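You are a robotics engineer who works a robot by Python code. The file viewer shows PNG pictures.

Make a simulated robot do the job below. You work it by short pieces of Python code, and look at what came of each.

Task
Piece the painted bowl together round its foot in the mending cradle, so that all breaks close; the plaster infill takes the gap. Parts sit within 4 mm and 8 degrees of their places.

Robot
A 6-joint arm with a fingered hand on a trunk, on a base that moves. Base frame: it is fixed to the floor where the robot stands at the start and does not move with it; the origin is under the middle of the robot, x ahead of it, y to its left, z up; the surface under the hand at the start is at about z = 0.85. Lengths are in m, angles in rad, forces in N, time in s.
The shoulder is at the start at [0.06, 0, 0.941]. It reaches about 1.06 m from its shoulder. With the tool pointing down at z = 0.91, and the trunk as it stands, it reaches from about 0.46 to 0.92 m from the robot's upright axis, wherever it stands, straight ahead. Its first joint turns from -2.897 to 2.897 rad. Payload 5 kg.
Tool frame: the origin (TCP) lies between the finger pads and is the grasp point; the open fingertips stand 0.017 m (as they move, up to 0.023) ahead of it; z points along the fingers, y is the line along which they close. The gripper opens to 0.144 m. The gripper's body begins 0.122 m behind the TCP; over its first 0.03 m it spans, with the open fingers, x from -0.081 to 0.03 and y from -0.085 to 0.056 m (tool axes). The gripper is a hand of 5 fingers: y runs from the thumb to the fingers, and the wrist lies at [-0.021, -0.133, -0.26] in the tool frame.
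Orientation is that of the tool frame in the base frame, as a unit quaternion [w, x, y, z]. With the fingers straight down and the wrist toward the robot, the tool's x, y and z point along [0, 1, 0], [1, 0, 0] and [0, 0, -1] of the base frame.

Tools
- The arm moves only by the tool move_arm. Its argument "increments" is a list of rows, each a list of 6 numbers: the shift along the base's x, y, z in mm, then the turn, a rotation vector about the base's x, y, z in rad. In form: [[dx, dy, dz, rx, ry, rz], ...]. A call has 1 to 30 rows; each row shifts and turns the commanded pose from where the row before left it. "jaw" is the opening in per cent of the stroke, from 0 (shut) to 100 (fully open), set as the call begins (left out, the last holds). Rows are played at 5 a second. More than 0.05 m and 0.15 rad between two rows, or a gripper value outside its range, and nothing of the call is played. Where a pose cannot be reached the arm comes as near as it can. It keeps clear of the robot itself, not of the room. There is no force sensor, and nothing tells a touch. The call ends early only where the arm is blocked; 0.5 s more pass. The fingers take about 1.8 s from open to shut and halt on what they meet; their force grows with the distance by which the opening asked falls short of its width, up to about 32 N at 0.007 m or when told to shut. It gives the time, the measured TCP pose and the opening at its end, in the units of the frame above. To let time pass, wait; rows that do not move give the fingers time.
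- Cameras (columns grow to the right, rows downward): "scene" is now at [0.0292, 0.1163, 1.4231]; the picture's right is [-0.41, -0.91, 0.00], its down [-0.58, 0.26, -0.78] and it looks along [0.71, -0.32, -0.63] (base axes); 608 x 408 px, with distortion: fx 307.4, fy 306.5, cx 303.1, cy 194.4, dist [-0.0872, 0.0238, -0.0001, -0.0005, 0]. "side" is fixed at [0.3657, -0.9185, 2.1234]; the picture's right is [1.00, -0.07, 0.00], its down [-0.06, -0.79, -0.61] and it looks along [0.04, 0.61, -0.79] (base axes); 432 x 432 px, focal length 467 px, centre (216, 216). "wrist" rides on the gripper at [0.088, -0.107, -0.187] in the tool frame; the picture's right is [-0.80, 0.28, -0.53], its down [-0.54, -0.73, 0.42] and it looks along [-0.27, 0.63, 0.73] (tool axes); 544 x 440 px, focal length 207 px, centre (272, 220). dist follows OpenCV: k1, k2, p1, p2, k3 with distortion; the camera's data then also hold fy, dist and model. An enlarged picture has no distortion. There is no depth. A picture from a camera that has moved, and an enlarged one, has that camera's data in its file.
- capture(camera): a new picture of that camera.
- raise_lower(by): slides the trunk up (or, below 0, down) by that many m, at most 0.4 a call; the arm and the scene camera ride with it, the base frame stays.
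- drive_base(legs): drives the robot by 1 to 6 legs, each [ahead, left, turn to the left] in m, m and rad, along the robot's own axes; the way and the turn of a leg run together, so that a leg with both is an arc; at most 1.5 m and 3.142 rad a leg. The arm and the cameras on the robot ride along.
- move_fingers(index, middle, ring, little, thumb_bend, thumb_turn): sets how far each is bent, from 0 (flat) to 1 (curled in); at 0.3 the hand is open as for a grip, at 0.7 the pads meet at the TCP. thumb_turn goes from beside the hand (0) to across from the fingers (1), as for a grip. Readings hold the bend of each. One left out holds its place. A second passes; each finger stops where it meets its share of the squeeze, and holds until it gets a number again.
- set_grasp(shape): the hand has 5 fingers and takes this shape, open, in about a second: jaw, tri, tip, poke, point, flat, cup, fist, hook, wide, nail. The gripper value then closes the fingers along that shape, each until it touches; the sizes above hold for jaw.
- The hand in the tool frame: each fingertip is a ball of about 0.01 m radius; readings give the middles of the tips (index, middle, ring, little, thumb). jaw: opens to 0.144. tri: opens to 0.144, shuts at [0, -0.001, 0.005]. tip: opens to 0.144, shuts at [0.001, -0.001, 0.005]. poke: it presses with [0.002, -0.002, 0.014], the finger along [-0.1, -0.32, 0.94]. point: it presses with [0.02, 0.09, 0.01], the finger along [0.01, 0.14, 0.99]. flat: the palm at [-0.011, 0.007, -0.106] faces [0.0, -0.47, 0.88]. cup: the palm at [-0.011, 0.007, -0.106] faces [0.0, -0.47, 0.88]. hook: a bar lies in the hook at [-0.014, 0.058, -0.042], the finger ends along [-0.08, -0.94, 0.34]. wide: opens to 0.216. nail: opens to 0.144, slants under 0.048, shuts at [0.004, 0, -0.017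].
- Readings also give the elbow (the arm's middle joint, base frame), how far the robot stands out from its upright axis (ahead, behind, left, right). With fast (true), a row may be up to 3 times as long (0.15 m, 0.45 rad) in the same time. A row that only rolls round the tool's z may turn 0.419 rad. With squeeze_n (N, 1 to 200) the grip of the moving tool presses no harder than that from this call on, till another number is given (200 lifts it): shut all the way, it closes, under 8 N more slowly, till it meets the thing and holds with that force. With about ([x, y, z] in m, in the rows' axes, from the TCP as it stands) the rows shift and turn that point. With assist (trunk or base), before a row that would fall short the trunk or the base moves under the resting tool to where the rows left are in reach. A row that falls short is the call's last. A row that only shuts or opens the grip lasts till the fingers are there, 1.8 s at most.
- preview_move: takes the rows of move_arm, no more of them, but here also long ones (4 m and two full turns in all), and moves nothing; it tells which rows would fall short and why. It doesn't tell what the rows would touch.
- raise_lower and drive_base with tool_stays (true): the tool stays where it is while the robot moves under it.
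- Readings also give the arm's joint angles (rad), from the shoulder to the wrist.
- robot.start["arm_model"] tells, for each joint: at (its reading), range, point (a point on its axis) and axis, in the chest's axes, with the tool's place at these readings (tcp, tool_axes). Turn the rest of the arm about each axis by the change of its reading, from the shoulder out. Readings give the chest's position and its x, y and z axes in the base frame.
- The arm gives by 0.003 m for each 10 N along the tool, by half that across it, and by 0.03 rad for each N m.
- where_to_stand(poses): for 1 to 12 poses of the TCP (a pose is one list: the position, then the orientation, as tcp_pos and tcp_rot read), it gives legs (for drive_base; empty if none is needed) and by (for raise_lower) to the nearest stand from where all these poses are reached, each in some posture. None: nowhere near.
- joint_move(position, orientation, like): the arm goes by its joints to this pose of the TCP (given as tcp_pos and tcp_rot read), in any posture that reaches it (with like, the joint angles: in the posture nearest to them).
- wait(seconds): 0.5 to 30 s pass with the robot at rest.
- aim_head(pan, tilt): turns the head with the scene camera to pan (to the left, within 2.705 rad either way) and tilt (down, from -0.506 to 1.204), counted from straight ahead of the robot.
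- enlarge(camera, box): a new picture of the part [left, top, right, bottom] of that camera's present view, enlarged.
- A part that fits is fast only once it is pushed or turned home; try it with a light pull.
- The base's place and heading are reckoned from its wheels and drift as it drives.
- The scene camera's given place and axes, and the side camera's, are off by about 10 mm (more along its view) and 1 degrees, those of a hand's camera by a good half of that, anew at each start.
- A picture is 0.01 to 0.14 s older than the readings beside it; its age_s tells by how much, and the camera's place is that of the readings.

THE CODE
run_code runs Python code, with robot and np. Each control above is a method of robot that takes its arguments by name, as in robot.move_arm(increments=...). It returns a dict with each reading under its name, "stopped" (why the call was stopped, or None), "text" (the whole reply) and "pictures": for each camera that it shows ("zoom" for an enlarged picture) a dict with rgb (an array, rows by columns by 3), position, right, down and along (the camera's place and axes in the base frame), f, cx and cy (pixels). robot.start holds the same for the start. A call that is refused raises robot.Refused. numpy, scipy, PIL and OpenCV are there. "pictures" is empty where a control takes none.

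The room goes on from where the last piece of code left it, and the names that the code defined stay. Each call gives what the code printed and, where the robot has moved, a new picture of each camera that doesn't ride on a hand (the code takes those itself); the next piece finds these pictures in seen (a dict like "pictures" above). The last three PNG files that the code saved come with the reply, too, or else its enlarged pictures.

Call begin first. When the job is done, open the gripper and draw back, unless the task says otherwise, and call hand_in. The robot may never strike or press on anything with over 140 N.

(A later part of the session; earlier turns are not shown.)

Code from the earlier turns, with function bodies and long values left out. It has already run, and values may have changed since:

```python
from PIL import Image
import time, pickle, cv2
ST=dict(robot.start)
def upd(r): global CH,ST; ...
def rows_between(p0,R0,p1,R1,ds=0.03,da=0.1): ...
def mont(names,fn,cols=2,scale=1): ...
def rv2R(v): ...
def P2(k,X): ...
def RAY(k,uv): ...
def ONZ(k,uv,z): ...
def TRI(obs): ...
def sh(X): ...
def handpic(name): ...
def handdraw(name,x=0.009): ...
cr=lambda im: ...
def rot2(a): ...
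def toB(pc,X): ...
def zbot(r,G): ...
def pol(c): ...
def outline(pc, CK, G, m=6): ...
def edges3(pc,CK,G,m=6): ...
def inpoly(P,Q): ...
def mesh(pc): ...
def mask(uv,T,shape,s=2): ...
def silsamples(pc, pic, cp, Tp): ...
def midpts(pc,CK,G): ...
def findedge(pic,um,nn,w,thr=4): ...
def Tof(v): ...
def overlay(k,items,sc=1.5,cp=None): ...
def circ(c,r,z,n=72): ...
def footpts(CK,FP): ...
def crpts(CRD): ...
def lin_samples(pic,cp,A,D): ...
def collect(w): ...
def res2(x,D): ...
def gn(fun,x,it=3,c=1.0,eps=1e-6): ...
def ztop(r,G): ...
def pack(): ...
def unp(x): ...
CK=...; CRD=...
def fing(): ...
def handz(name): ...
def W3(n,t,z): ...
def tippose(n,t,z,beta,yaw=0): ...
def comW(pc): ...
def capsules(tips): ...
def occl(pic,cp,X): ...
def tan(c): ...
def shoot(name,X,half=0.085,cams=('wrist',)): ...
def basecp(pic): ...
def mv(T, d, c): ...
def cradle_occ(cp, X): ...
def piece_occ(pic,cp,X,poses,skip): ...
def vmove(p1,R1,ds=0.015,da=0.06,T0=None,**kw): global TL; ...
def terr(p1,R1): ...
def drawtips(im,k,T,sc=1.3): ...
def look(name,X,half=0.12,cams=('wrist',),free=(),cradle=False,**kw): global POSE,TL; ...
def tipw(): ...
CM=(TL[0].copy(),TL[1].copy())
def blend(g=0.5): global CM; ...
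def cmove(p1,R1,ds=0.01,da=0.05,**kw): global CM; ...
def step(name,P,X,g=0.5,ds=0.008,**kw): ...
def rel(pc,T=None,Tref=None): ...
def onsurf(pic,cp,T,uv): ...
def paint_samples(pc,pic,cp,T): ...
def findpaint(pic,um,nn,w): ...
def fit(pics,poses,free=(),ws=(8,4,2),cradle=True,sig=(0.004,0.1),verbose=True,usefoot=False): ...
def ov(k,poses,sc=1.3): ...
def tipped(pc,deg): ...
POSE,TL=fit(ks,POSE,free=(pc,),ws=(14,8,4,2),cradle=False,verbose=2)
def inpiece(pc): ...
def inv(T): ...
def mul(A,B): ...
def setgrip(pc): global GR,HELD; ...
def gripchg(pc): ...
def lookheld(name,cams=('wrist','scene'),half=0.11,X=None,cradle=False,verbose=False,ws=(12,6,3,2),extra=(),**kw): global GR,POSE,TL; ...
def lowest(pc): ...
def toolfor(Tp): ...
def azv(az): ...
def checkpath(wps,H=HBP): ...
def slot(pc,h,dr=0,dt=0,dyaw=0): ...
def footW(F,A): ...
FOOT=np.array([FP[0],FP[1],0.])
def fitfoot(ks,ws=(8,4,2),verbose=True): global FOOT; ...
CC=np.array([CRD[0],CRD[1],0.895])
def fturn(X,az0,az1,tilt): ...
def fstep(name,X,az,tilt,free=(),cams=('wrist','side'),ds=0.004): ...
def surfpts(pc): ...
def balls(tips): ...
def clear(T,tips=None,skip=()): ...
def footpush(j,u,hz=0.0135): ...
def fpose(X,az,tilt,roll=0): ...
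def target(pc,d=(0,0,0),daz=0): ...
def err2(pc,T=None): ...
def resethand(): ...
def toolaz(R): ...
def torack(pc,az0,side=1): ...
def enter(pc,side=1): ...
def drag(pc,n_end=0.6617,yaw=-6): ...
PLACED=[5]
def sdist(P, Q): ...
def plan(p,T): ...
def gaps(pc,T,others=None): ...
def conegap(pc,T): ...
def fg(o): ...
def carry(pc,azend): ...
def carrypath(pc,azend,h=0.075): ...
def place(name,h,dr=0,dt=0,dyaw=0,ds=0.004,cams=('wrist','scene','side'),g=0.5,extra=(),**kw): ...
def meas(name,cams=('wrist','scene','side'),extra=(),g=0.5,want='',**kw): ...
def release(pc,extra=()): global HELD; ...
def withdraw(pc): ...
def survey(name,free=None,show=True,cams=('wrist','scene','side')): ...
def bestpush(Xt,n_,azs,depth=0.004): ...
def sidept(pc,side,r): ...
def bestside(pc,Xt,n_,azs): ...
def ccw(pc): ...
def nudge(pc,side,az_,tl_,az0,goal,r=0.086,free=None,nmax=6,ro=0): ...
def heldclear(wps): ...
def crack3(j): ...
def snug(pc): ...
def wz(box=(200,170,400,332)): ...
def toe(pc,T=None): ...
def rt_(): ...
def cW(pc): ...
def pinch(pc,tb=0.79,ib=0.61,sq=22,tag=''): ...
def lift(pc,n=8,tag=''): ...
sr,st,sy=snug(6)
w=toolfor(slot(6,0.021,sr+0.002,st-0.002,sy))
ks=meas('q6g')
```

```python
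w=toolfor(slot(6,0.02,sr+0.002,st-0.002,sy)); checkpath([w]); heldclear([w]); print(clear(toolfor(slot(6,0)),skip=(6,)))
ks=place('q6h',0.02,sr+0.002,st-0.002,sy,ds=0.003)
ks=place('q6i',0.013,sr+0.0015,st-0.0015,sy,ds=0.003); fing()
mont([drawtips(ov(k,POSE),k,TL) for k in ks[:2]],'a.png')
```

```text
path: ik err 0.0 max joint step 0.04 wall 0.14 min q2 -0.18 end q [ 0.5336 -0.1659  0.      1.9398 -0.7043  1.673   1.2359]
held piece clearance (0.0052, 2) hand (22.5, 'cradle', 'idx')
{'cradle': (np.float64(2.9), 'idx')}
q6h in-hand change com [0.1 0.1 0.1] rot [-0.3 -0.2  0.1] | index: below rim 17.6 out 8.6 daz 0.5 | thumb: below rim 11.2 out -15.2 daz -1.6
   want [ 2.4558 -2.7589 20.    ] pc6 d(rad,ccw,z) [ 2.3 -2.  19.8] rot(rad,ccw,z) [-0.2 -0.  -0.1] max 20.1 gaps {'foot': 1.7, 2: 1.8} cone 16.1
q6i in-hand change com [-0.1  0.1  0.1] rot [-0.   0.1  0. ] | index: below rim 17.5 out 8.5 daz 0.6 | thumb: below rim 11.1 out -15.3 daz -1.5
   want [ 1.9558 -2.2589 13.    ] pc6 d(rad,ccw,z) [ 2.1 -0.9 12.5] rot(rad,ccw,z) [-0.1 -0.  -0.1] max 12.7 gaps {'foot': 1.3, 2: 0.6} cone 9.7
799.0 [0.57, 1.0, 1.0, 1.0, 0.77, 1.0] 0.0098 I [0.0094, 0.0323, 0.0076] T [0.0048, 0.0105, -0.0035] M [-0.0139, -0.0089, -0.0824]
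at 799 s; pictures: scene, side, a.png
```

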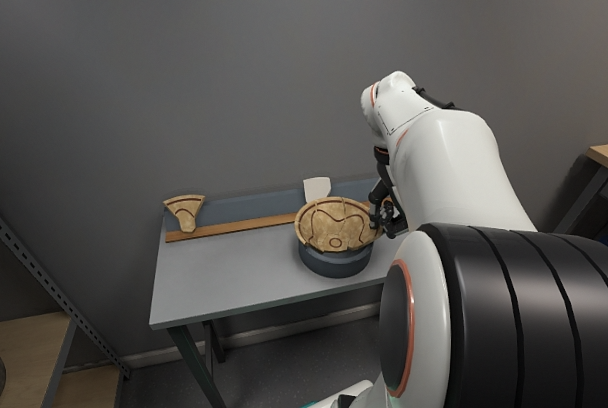

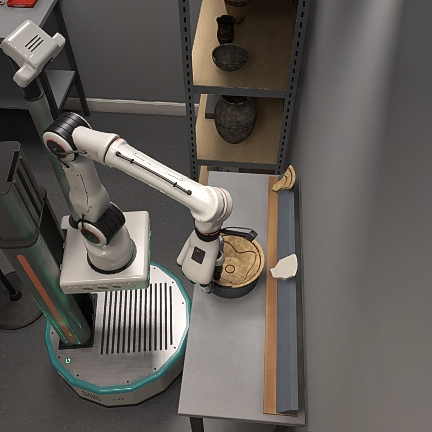

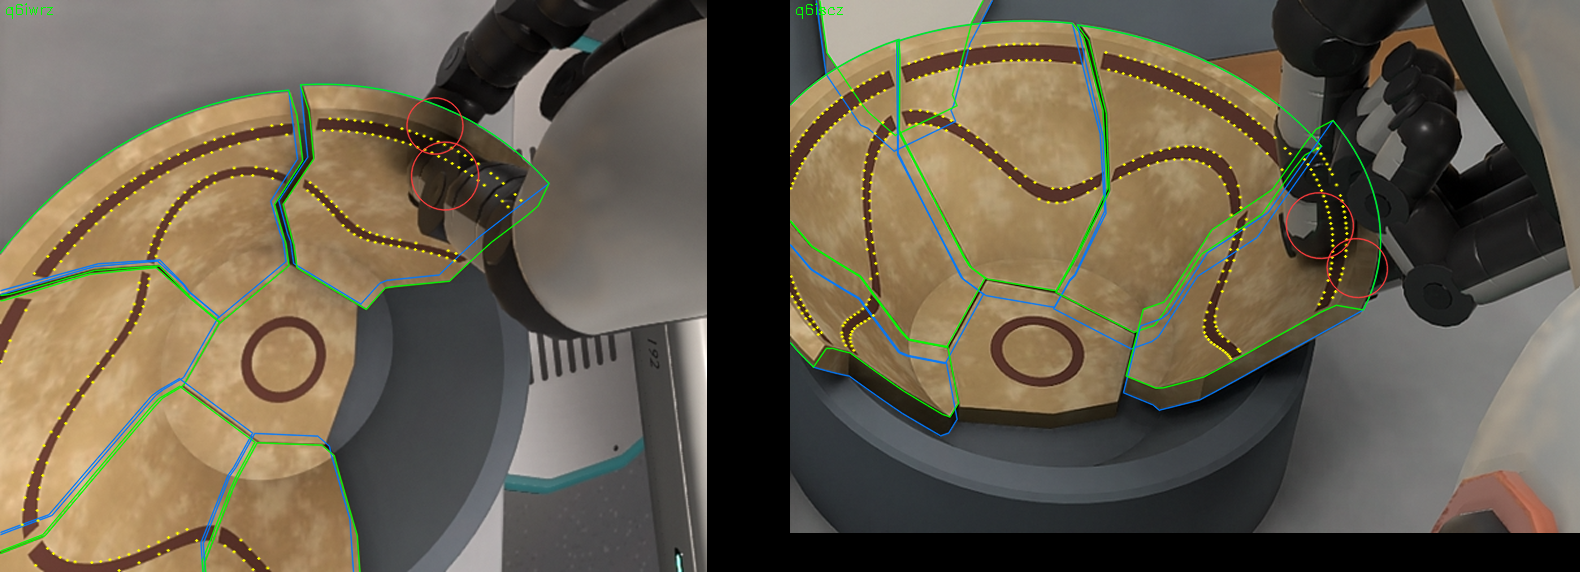

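```python
ks=place('q6j',0.006,sr+0.001,st-0.001,sy,ds=0.002)
ks=place('q6k',0.0025,sr+0.0002,st-0.0002,sy,ds=0.0015,extra=(2,)); fitfoot(ks)
T=toolfor(slot(6,0.0005,sr,st,sy))
for y,z in ((0.0323,0.0076),(0.04,0.006),(0.047,0.005),(0.055,0.004)):
    tips=[[0.008,y,z]]+list(ST['fingertips'][1:]); print(y,clear(T,tips,skip=(6,)))
mont([drawtips(ov(k,POSE),k,TL) for k in ks[:2]],'a.png')
```

```text
q6j in-hand change com [-0.1  0.   0.1] rot [ 0.2  0.  -0.2] | index: below rim 17.4 out 8.4 daz 0.6 | thumb: below rim 11.0 out -15.5 daz -1.4
   want [ 1.4558 -1.7589  6.    ] pc6 d(rad,ccw,z) [ 2.  -1.7  6. ] rot(rad,ccw,z) [0.  0.2 0.1] max 6.6 gaps {'foot': 1.2, 2: 1.5} cone 3.0
q6k in-hand change com [-0. -0.  0.] rot [ 0.2  0.3 -0.2] | index: below rim 17.3 out 8.3 daz 0.6 | thumb: below rim 11.0 out -15.6 daz -1.2
   want [ 0.6558 -0.9589  2.5   ] pc6 d(rad,ccw,z) [ 1.5 -1.1  2.1] rot(rad,ccw,z) [0.4 0.4 0.1] max 3.1 gaps {'foot': 0.5, 2: 0.7} cone -0.1
        pc2 d(rad,ccw,z) [-0.1 -0.9 -0.4] rot(rad,ccw,z) [-0.4  0.2 -0.2] max 1.1
foot d [-1.25 -0.24] |1.3| toward az -169 yaw -0.4  n=[('e', 11), ('r', 42), ('r', 46), ('r', 45)] res 0.15
0.0323 {'cradle': (np.float64(3.8), 'idx')}
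0.04 {'cradle': (np.float64(7.5), 'idx')}
0.047 {'cradle': (np.float64(12.5), 'idx')}
0.055 {'cradle': (np.float64(19.2), 'idx')}
at 802 s; pictures: scene, side, a.png
```

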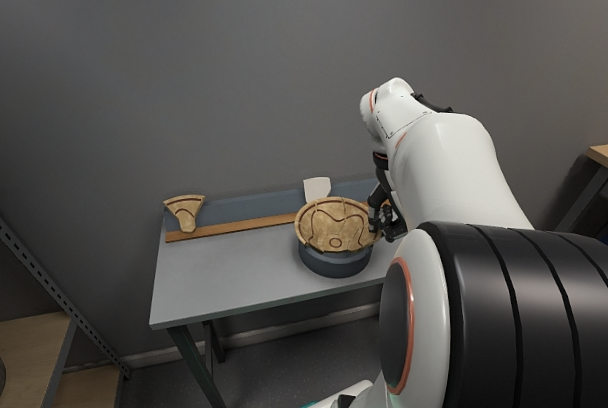

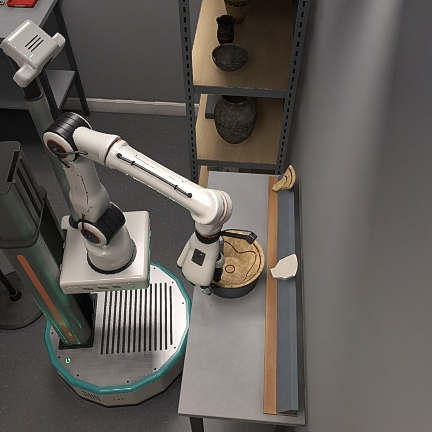

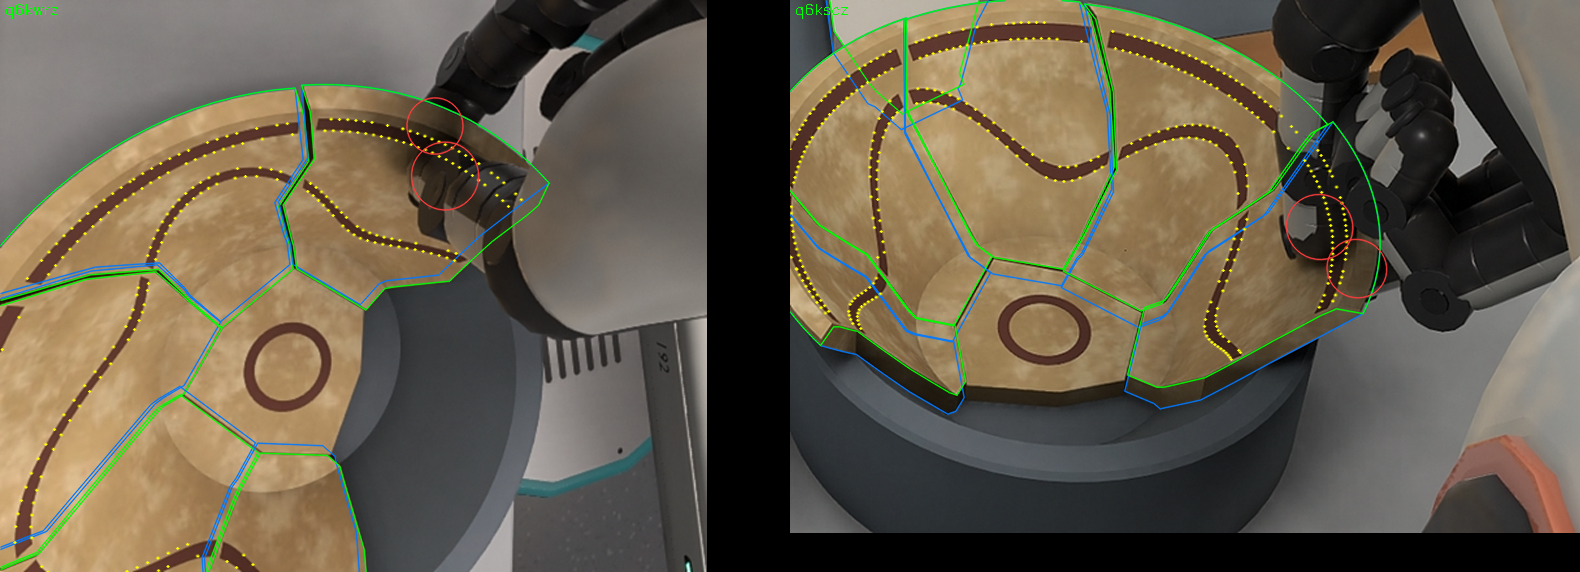

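```python
ks=place('q6l',0.0006,0.0001,-0.0006,sy,ds=0.001,extra=(2,)); fitfoot(ks); fing()
mont([drawtips(ov(k,POSE),k,TL) for k in ks[:2]],'a.png')
```

```text
q6l in-hand change com [0.1 0.4 0.4] rot [-0.6 -0.7  0.4] | index: below rim 17.1 out 8.1 daz 0.5 | thumb: below rim 10.7 out -15.7 daz -1.7
   want [ 0.1 -0.6  0.6] pc6 d(rad,ccw,z) [ 0.5 -0.6  0.8] rot(rad,ccw,z) [-0.4 -0.1  0. ] max 1.4 gaps {'foot': -0.2, 2: 0.2} cone -0.1
        pc2 d(rad,ccw,z) [-0.1 -0.8 -0.4] rot(rad,ccw,z) [-0.2  0.1 -0.3] max 1.1
foot d [-1.24 -0.22] |1.3| toward az -170 yaw -0.5  n=[('e', 11), ('r', 47), ('r', 46), ('r', 47)] res 0.14
803.1 [0.57, 1.0, 1.0, 1.0, 0.77, 1.0] 0.0097 I [0.0094, 0.0323, 0.0076] T [0.0048, 0.0105, -0.0035] M [-0.0139, -0.0089, -0.0824]
at 803 s; pictures: scene, side, a.png
```

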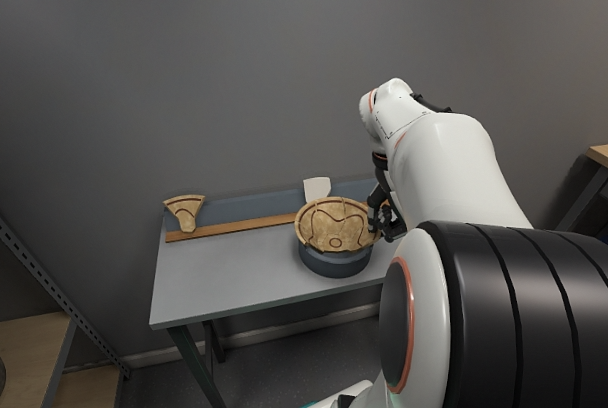

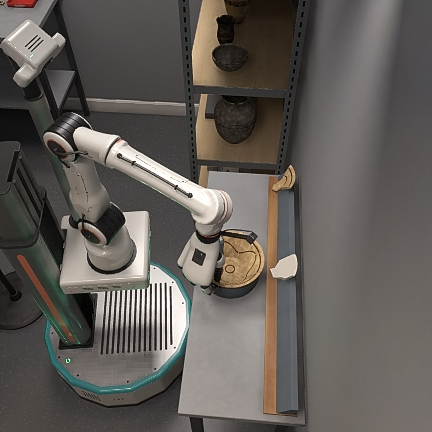

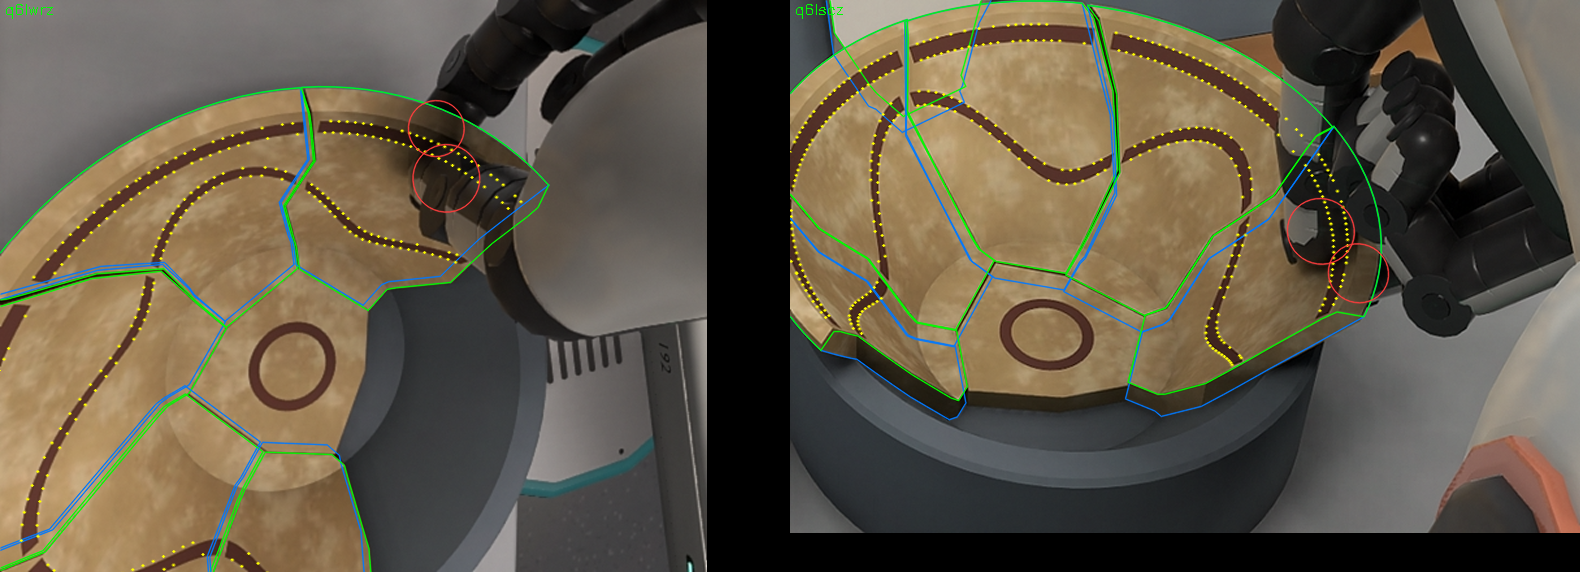

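```python
ks=place('q6m',0.0002,-0.0005,-0.0005,sy,ds=0.001,extra=(2,)); fitfoot(ks)
ks=release(6,(2,))
mont([drawtips(ov(k,POSE),k,TL) for k in ks[:2]],'a.png')
```

```text
q6m in-hand change com [-0.2  0.1 -0.5] rot [ 0.1 -0.1  0.1] | index: below rim 17.5 out 8.2 daz 0.6 | thumb: below rim 11.1 out -15.7 daz -1.6
   want [-0.5 -0.5  0.2] pc6 d(rad,ccw,z) [ 0.2 -0.5  0.5] rot(rad,ccw,z) [-0.2 -0.1  0. ] max 0.9 gaps {'foot': -0.5, 2: 0.1} cone -0.1
        pc2 d(rad,ccw,z) [-0.2 -0.7 -0.5] rot(rad,ccw,z) [-0.3  0.6  0.1] max 1.2
foot d [-1.08 -0.03] |1.1| toward az -178 yaw -0.5  n=[('e', 12), ('r', 44), ('r', 43), ('r', 46)] res 0.13
807.5 [0.46, 1.0, 1.0, 1.0, 0.72, 1.0] 0.0484 I [0.0078, 0.0534, 0.0061] T [0.0004, -0.0098, 0.0041] M [-0.0139, -0.0089, -0.0824]
foot d [-1.05  0.09] |1.0| toward az 175 yaw -0.7  n=[('e', 11), ('r', 45), ('r', 46), ('r', 46)] res 0.12
pc6 d(rad,ccw,z) [ 0.3 -0.7 -0.1] rot(rad,ccw,z) [-0.3  0.1 -0.3] max 1.0 {'foot': -0.2, 2: -0.0}
pc2 d(rad,ccw,z) [-0.1 -0.8 -0.6] rot(rad,ccw,z) [-0.3  0.7  0.1] max 1.3 {'foot': -0.1, 1: 0.2, 6: -0.0}
index: below rim 12.4 out 28.2 daz -1.3 | thumb: below rim 23.1 out -34.4 daz -4.6 {'cradle': (np.float64(15.7), 'idx'), 6: (np.float64(16.8), 'th')}
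at 807 s; pictures: scene, side, a.png
```

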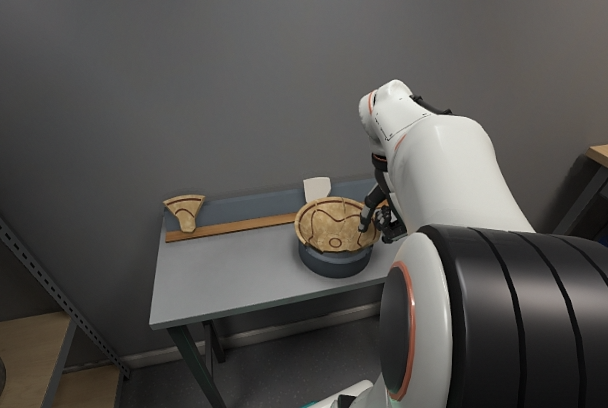

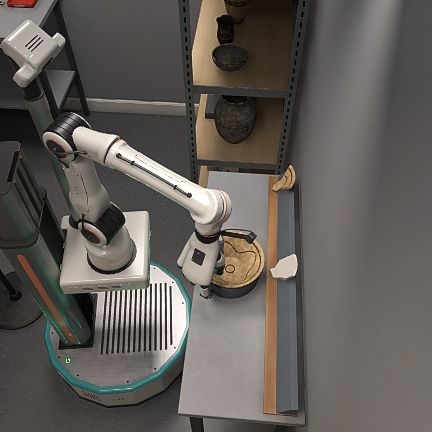

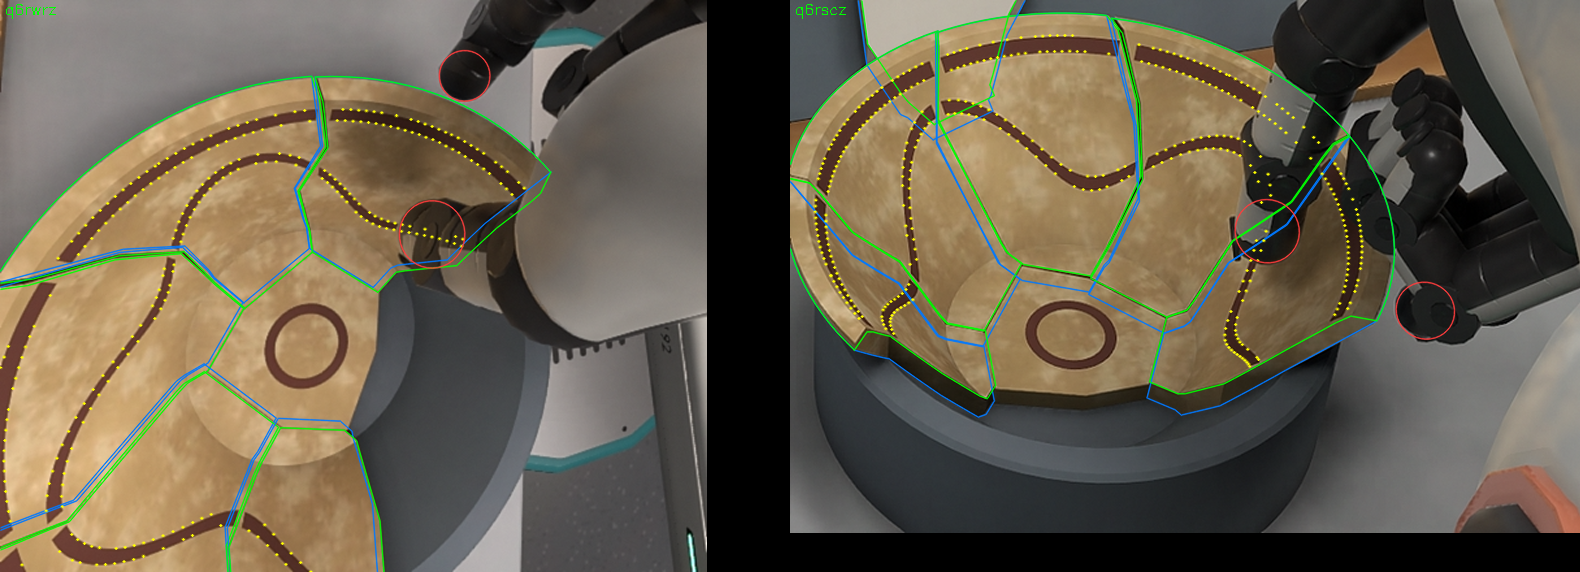

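```python
withdraw(6)
```

```text
at 811 s; pictures: scene, side
```

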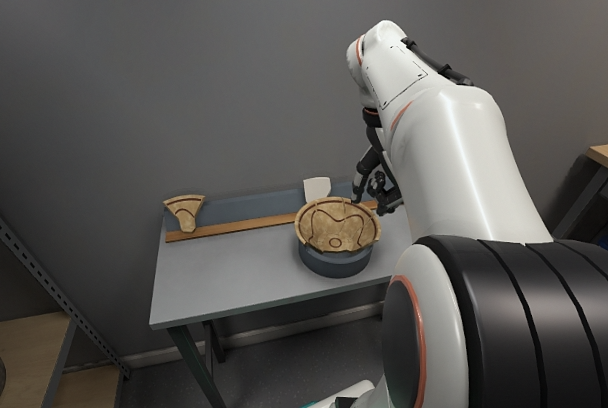

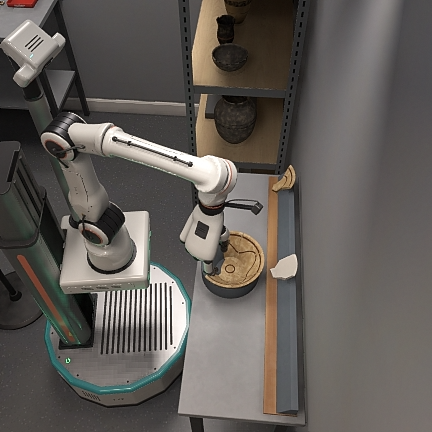

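```python
ks=survey('s6')
mont([ov(k,POSE) for k in ks[:2]],'a.png')
```

```text
foot d [-1.13  0.3 ] |1.2| toward az 165 yaw -0.6  n=[('e', 12), ('r', 45), ('r', 46), ('e', 12), ('r', 46)] res 0.15
pc5 d(rad,ccw,z) [-0.3 -0.1 -0.1] rot(rad,ccw,z) [-0.7  0.  -0.6] max 0.8 {'foot': -0.3, 4: -0.3}
pc4 d(rad,ccw,z) [-0.5 -0.1 -0.2] rot(rad,ccw,z) [ 0.2  0.  -0.4] max 1.0 {'foot': 0.3, 5: -0.3, 1: -0.7}
pc1 d(rad,ccw,z) [-0.8 -0.1 -0.3] rot(rad,ccw,z) [-0.6  0.8  0.2] max 1.5 {'foot': 0.1, 4: -0.7, 2: -0.1}
pc2 d(rad,ccw,z) [-0.4 -0.9 -0.5] rot(rad,ccw,z) [-0.   0.6 -0. ] max 1.3 {'foot': -0.0, 1: -0.1, 6: 0.2}
pc6 d(rad,ccw,z) [ 0.  -1.   0.4] rot(rad,ccw,z) [-0.2 -0.4 -0.2] max 1.3 {'foot': -0.0, 2: 0.2}
at 811 s; pictures: scene, side, a.png
```

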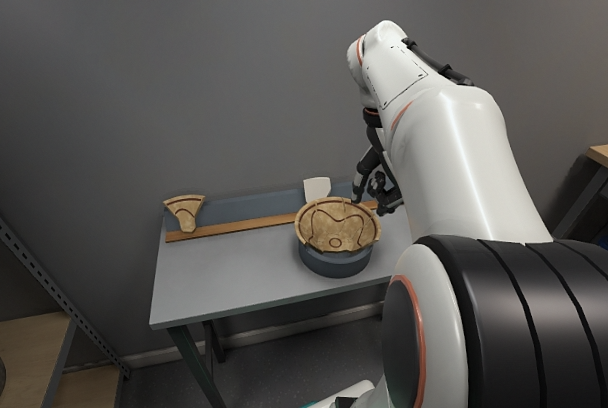

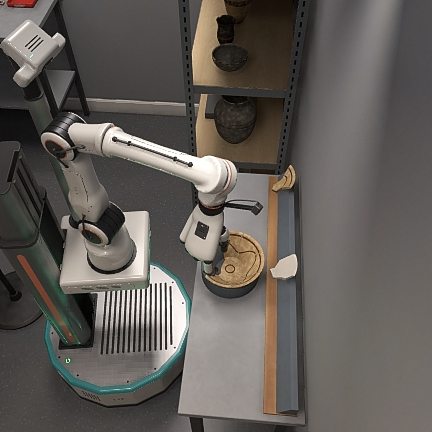

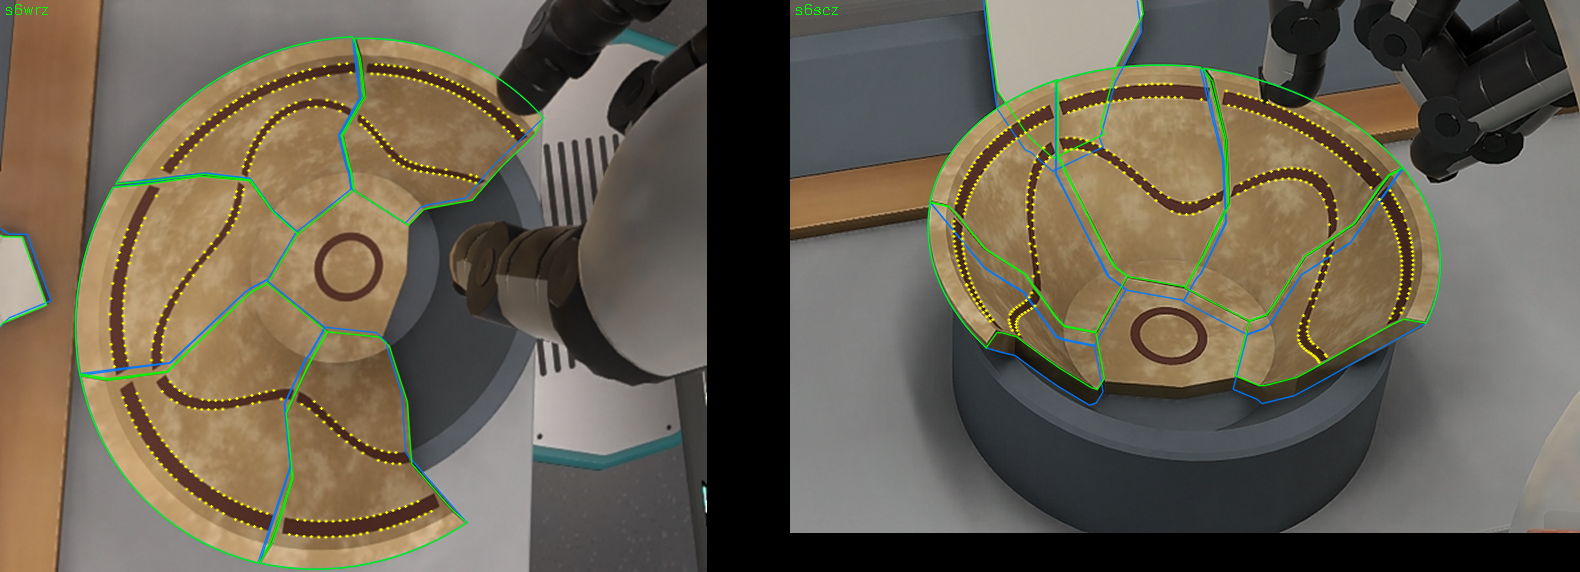

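```python
s0=snug(0)
def slack(pc,drs=(0,0.001,0.002,0.003,0.004)):
    for dr in drs:
        def f(x):
            g=gaps(pc,slot(pc,0,dr,x[0]*1e-3,x[1])); return -min(v for k,v in g.items() if k!='foot')
        from scipy.optimize import minimize
        s=minimize(f,[0,0],method='Nelder-Mead',options=dict(xatol=0.02,fatol=0.005,initial_simplex=[[0,0],[0.7,0],[0,0.7]]))
        print('dr',dr,'dt,yaw',s.x.round(2),fg(gaps(pc,slot(pc,0,dr,s.x[0]*1e-3,s.x[1]))))
keep=POSE[0]; POSE[0]=slot(0,0,*s0); PLACED.append(0)
slack(3)
POSE[0]=keep; PLACED.remove(0)
import io
im=np.full((900,900,3),255,np.uint8)
def P2(X): return np.round((np.c_[-(X[:,1]-CRD[1]),-(X[:,0]-CRD[0])]*4000+450)*16).astype(np.int32)
for p in PLACED: cv2.polylines(im,[P2(plan(p,POSE[p])/ (1000 if abs(plan(p,POSE[p])).max()>5 else 1))],True,(0,0,0),1,cv2.LINE_AA,4)
for p,T in ((0,slot(0,0,*s0)),(3,slot(3,0))): 
    A=plan(p,T); cv2.polylines(im,[P2(A/(1000 if abs(A).max()>5 else 1))],True,(255,0,0),1,cv2.LINE_AA,4)
cv2.polylines(im,[P2(footW(FOOT,np.c_[pol(CK[:,0]),np.zeros(7)])[:,:2])],True,(0,0,255),1,cv2.LINE_AA,4)
Image.fromarray(im).save('a.png')
```

```text
snug dr,dt mm [ 0.5 -0.7] yaw -0.4 rms 0.28 {'foot': -0.6, 6: 0.3}
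dr 0 dt,yaw [-0.22 -0.34] {'foot': -1.0, 0: 0.1, 5: 0.1}
dr 0.001 dt,yaw [-0.11 -0.36] {'foot': -0.0, 0: 0.2, 5: 0.2}
dr 0.002 dt,yaw [-0.17 -0.34] {'foot': 0.9, 0: 0.2, 5: 0.2}
dr 0.003 dt,yaw [-0.23 -0.34] {'foot': 1.8, 0: 0.2, 5: 0.2}
dr 0.004 dt,yaw [-0.29 -0.36] {'foot': 2.7, 0: 0.2, 5: 0.2}
at 811 s; pictures: a.png
```

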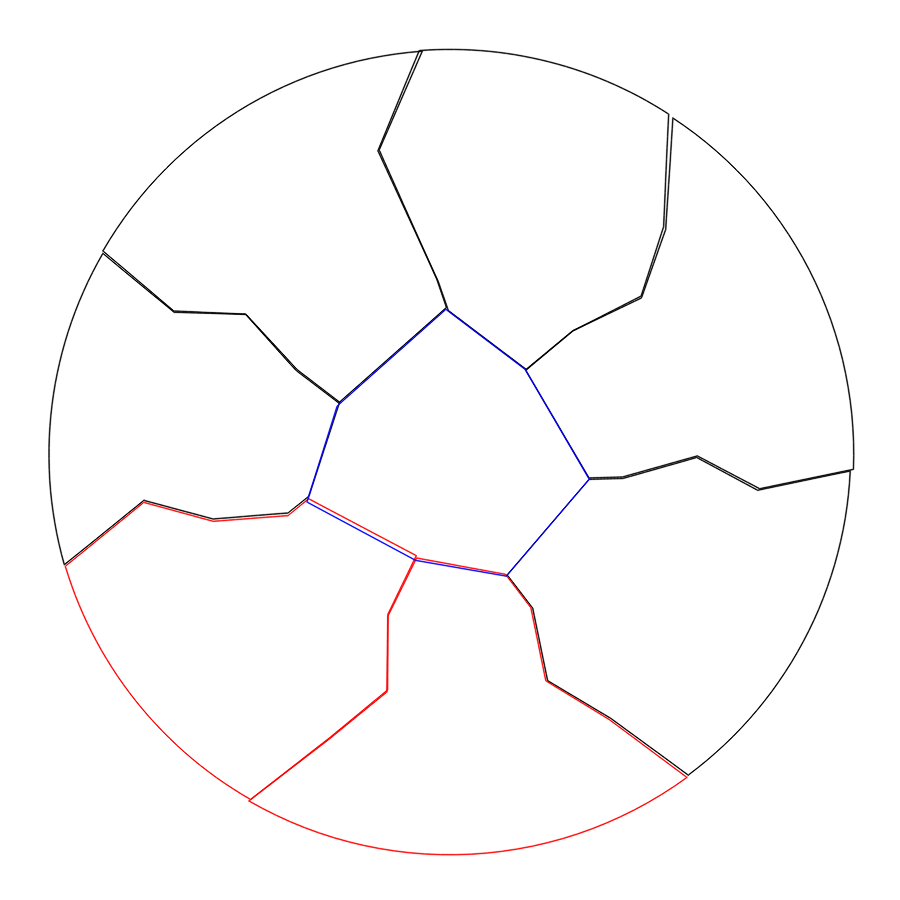

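```python
print(clear(CM), toolaz(CM[1]), sh(CM[0]))
cmove(CM[0]+[0,0,0.02],CM[1],ds=0.01)
resethand(); upd(robot.move_fingers(thumb_bend=0.78)); upd(robot.wait(seconds=1.5)); fing()
Xt,n_=footpush(6,0.25); print(Xt,n_)
r_=bestpush(Xt,n_,range(-240,-59,15),depth=0.002)
```

```text
{'cradle': (np.float64(76.8), 'idx')} -128.29404411406875 [ 0.4498 -0.1251  1.0226]
823.2 [0.53, 1.0, 1.0, 1.0, 0.6, 1.0] 0.0551 I [0.0081, 0.0411, 0.006] T [0.0001, -0.0295, 0.0047] M [-0.0138, -0.0097, -0.0804]
825.9 [0.53, 1.0, 1.0, 1.0, 0.77, 1.0] 0.0177 I [0.0081, 0.0411, 0.006] T [0.0046, 0.0091, -0.0047] M [-0.0143, -0.0098, -0.0822]
[ 0.4237 -0.1421  0.8798] [-0.8812  0.4727  0.    ]
(8.2, -240, 0, 0, {'cradle': (3.2, 'idx'), 1: (27.2, 'th'), 2: (20.6, 'th'), 4: (18.9, 'curl'), 5: (16.5, 'idx'), 6: (12.5, 'th')}) (array([ 0.5277,  0.3401,  0.    ,  1.6092, -0.4669,  2.199 ,  2.855 ]), np.float64(2.3203283663667834e-08))
(8.2, -240, 6, 0, {'cradle': (3.2, 'idx'), 2: (23.9, 'th'), 4: (16.9, 'curl'), 5: (16.5, 'idx'), 6: (15.0, 'th')}) (array([ 0.5005,  0.2597,  0.    ,  1.6763, -0.4245,  2.0645,  2.955 ]), np.float64(1.3703093535192835e-10))
(8.2, -225, 0, 0, {'cradle': (3.2, 'idx'), 1: (24.2, 'th'), 2: (22.2, 'th'), 4: (13.6, 'curl'), 5: (10.9, 'curl'), 6: (19.3, 'th')}) (array([ 0.4476,  0.373 ,  0.    ,  1.5631, -0.629 ,  2.2928,  2.6308]), np.float64(3.1929541622177805e-10))
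(8.2, -225, 6, 0, {'cradle': (3.2, 'idx'), 1: (27.9, 'th'), 2: (25.4, 'th'), 4: (15.3, 'curl'), 5: (9.1, 'curl'), 6: (21.1, 'th')}) (array([ 0.4298,  0.2861,  0.    ,  1.641 , -0.5579,  2.1398,  2.7381]), np.float64(6.801443315299728e-08))
(8.1, -150, 18, 0, {'cradle': (3.1, 'idx'), 4: (23.4, 'th'), 5: (9.4, 'th'), 6: (22.6, 'idx2')}) (array([ 0.1739, -0.0263,  0.    ,  1.9592, -0.761 ,  1.7709,  1.9445]), np.float64(1.9199773889825327e-11))
at 826 s; pictures: scene, side
```

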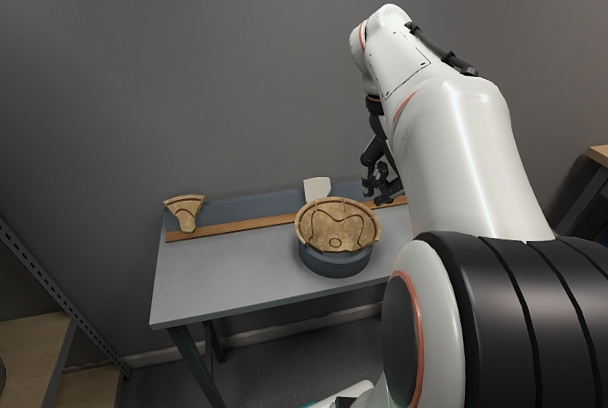

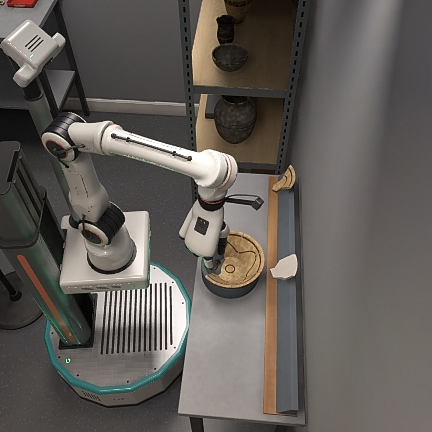

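```python
Xt,n_=footpush(6,0.25,hz=0.0125)
for az,tl in ((-150,18),(-165,18),(-165,12),(-180,12),(-180,18)): print(az,tl,clear(fpose(Xt+n_*0.002,az,tl)))
az_,tl_=-165,18
wps=fturn(Xt+n_*0.003+[0,0,0.11],toolaz(CM[1]),az_,tl_)+[fpose(Xt+n_*0.003+[0,0,0.03],az_,tl_)]; checkpath(wps)
def pathclear(wps):
    p,R=CM; best=(99,)
    for p1,R1 in wps:
        for row in rows_between(p,R,p1,R1,0.006,0.06):
            p=p+np.array(row[:3])/1000;R=rv2R(row[3:])@R
            for k,v in clear((p,R)).items():
                if v[0]<best[0]: best=(float(v[0]),k,v[1])
    print('hand path clearance',best); return best[0]
assert pathclear(wps)>5
for w in wps: cmove(*w,ds=0.02,da=0.1)
upd(robot.wait(seconds=0.5)); look('n0',CC,half=0.15,cams=('wrist','side'),cradle=True,verbose=False); blend(0.8)
ks=fstep('f1',Xt+n_*0.0025+[0,0,0.006],az_,tl_,ds=0.006)
ks=fstep('f2',Xt+n_*0.0015,az_,tl_,ds=0.003,cams=('wrist','scene','side'))
mont([drawtips(ov(k,POSE),k,TL) for k in ks[:2]],'a.png')
```

```text
-150 18 {'cradle': (np.float64(2.1), 'idx'), 4: (np.float64(23.5), 'th'), 5: (np.float64(8.1), 'th'), 6: (np.float64(22.7), 'idx2')}
-165 18 {'cradle': (np.float64(0.8), 'idx2'), 4: (np.float64(20.1), 'th'), 5: (np.float64(6.7), 'curl'), 6: (np.float64(24.8), 'idx')}
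-165 12 {'cradle': (np.float64(2.1), 'idx'), 4: (np.float64(16.7), 'th'), 5: (np.float64(1.3), 'curl'), 6: (np.float64(24.9), 'idx')}
-180 12 {'cradle': (np.float64(1.2), 'idx2'), 4: (np.float64(15.7), 'th'), 5: (np.float64(-4.3), 'curl'), 6: (np.float64(24.9), 'idx')}
-180 18 {'cradle': (np.float64(-0.8), 'idx2'), 4: (np.float64(19.1), 'th'), 5: (np.float64(-1.2), 'curl'), 6: (np.float64(24.9), 'idx')}
path: ik err 0.0 max joint step 0.12 wall 0.118 min q2 -0.16 end q [ 0.2036 -0.0038  0.      1.8625 -0.7704  1.9265  2.0733]
hand path clearance (18.2, 'cradle', 'idx2')
f1 tip err [ 0.7 -1.  -0.1]
foot d [-1.25  0.24] |1.3| toward az 169 yaw -0.5  n=[('e', 8), ('r', 43), ('e', 9), ('r', 42)] res 0.09
f2 tip err [-0.4 -1.7 -0.9]
foot d [-1.24  0.27] |1.3| toward az 168 yaw -0.5  n=[('e', 6), ('r', 44), ('e', 8), ('r', 46)] res 0.08
at 833 s; pictures: scene, side, a.png
```

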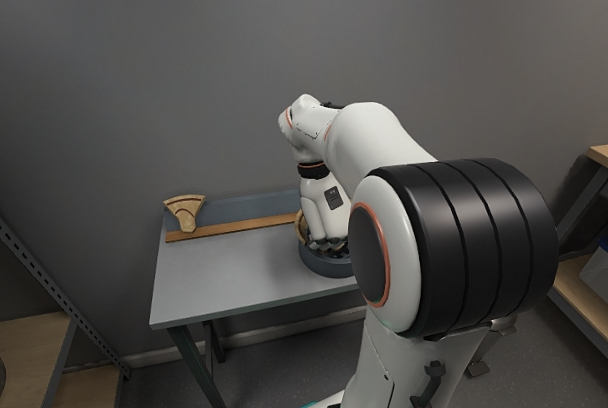

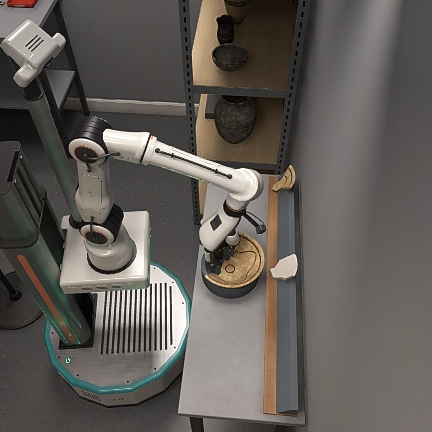

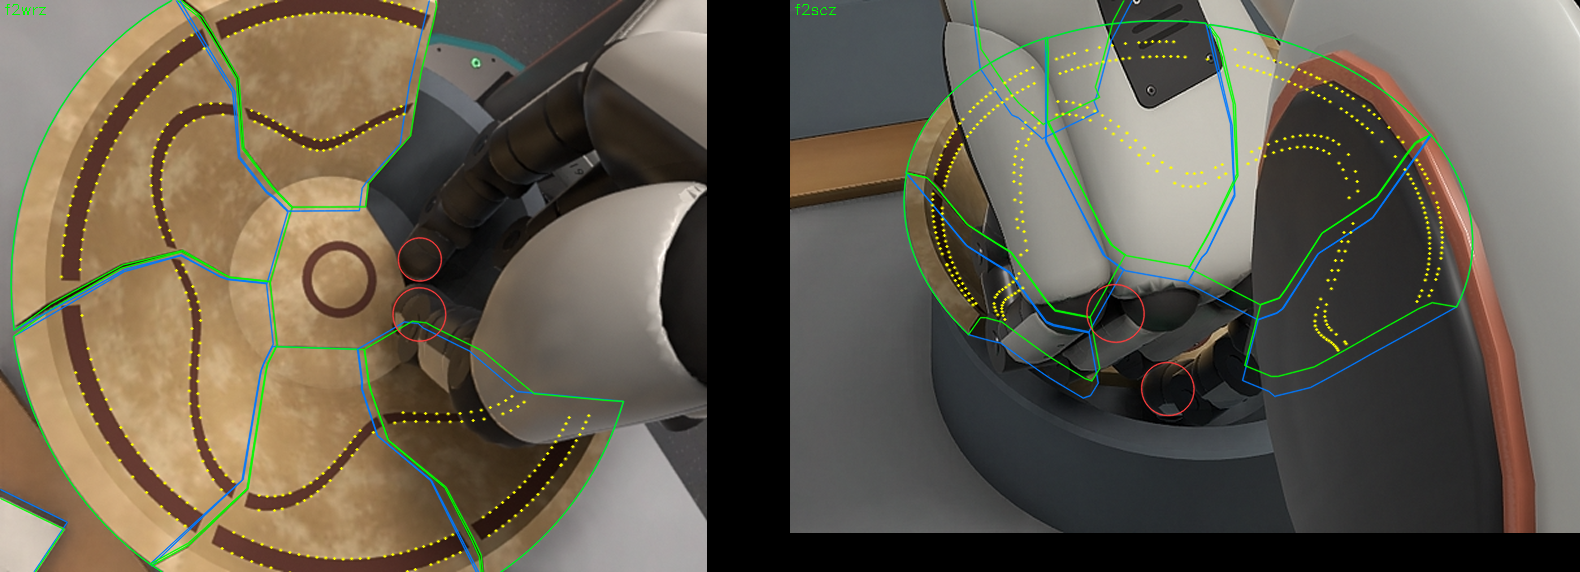

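```python
for i in range(6):
    ks=fstep(f'f3{i}',Xt-n_*(0.0002+0.0007*i)+[0,0,0.0003],az_,tl_,ds=0.001,cams=('wrist','side'))
    print(FOOT, ST['fingertips'][0])
    if np.array(FOOT[:2])@n_[:2]*(1000 if abs(FOOT[0])<0.01 else 1)<0.35: break
mont([drawtips(ov(k,POSE),k,TL) for k in ks[:2]],'a.png')
```

```text
f30 tip err [0.5 0.1 0. ]
foot d [-1.26  0.27] |1.3| toward az 168 yaw -0.5  n=[('e', 5), ('r', 42), ('e', 8), ('r', 45)] res 0.08
[ 0.4532 -0.161  -0.0081] [0.0096, 0.0401, 0.0058]
at 835 s; pictures: scene, side, a.png
```

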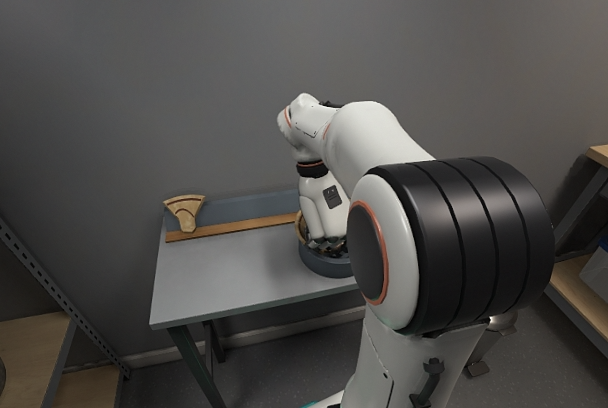

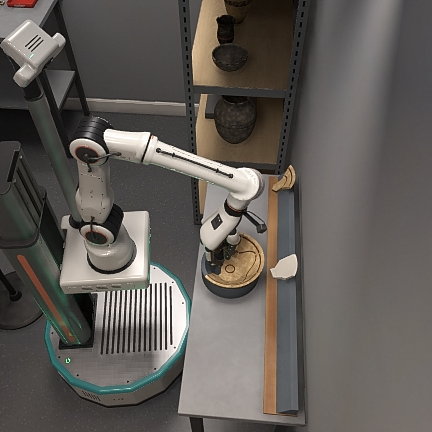

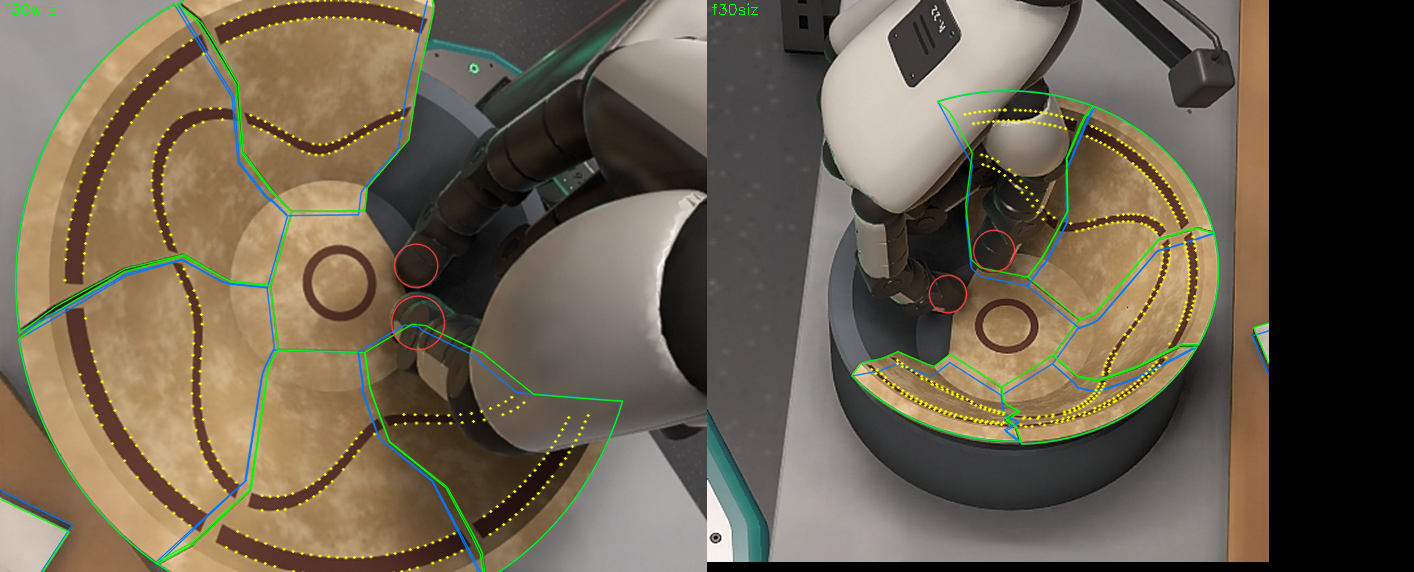

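```python
for i in range(1,7):
    ks=fstep(f'f3{i}',Xt-n_*(0.0002+0.0007*i)+[0,0,0.0003],az_,tl_,ds=0.001,cams=('wrist','side'))
    d=(np.array(FOOT[:2])-CRD[:2])@n_[:2]*1000; print('   along',round(d,2), ST['fingertips'][0])
    if d<0.35: break
mont([drawtips(ov(k,POSE),k,TL) for k in ks[:2]],'a.png')
```

```text
f31 tip err [ 0.1  0.6 -0. ]
foot d [-1.23  0.27] |1.3| toward az 168 yaw -0.5  n=[('e', 6), ('r', 42), ('e', 8), ('r', 46)] res 0.08
   along 1.21 [0.0091, 0.0412, 0.0062]
f32 tip err [-0.4  0.1  0.7]
foot d [-1.23  0.25] |1.3| toward az 168 yaw -0.5  n=[('e', 5), ('r', 45), ('e', 8), ('r', 45)] res 0.09
   along 1.2 [0.0095, 0.0415, 0.0058]
f33 tip err [-0.5  0.1  0.7]
foot d [-1.2   0.24] |1.2| toward az 169 yaw -0.4  n=[('e', 5), ('r', 47), ('e', 7), ('r', 48)] res 0.09
   along 1.17 [0.0099, 0.0422, 0.0053]
f34 tip err [-0.8  0.8  0.4]
foot d [-0.39 -0.4 ] |0.6| toward az -134 yaw -0.4  n=[('e', 6), ('r', 46), ('e', 8), ('r', 46)] res 0.09
   along 0.15 [0.01, 0.0405, 0.006]
at 840 s; pictures: scene, side, a.png
```

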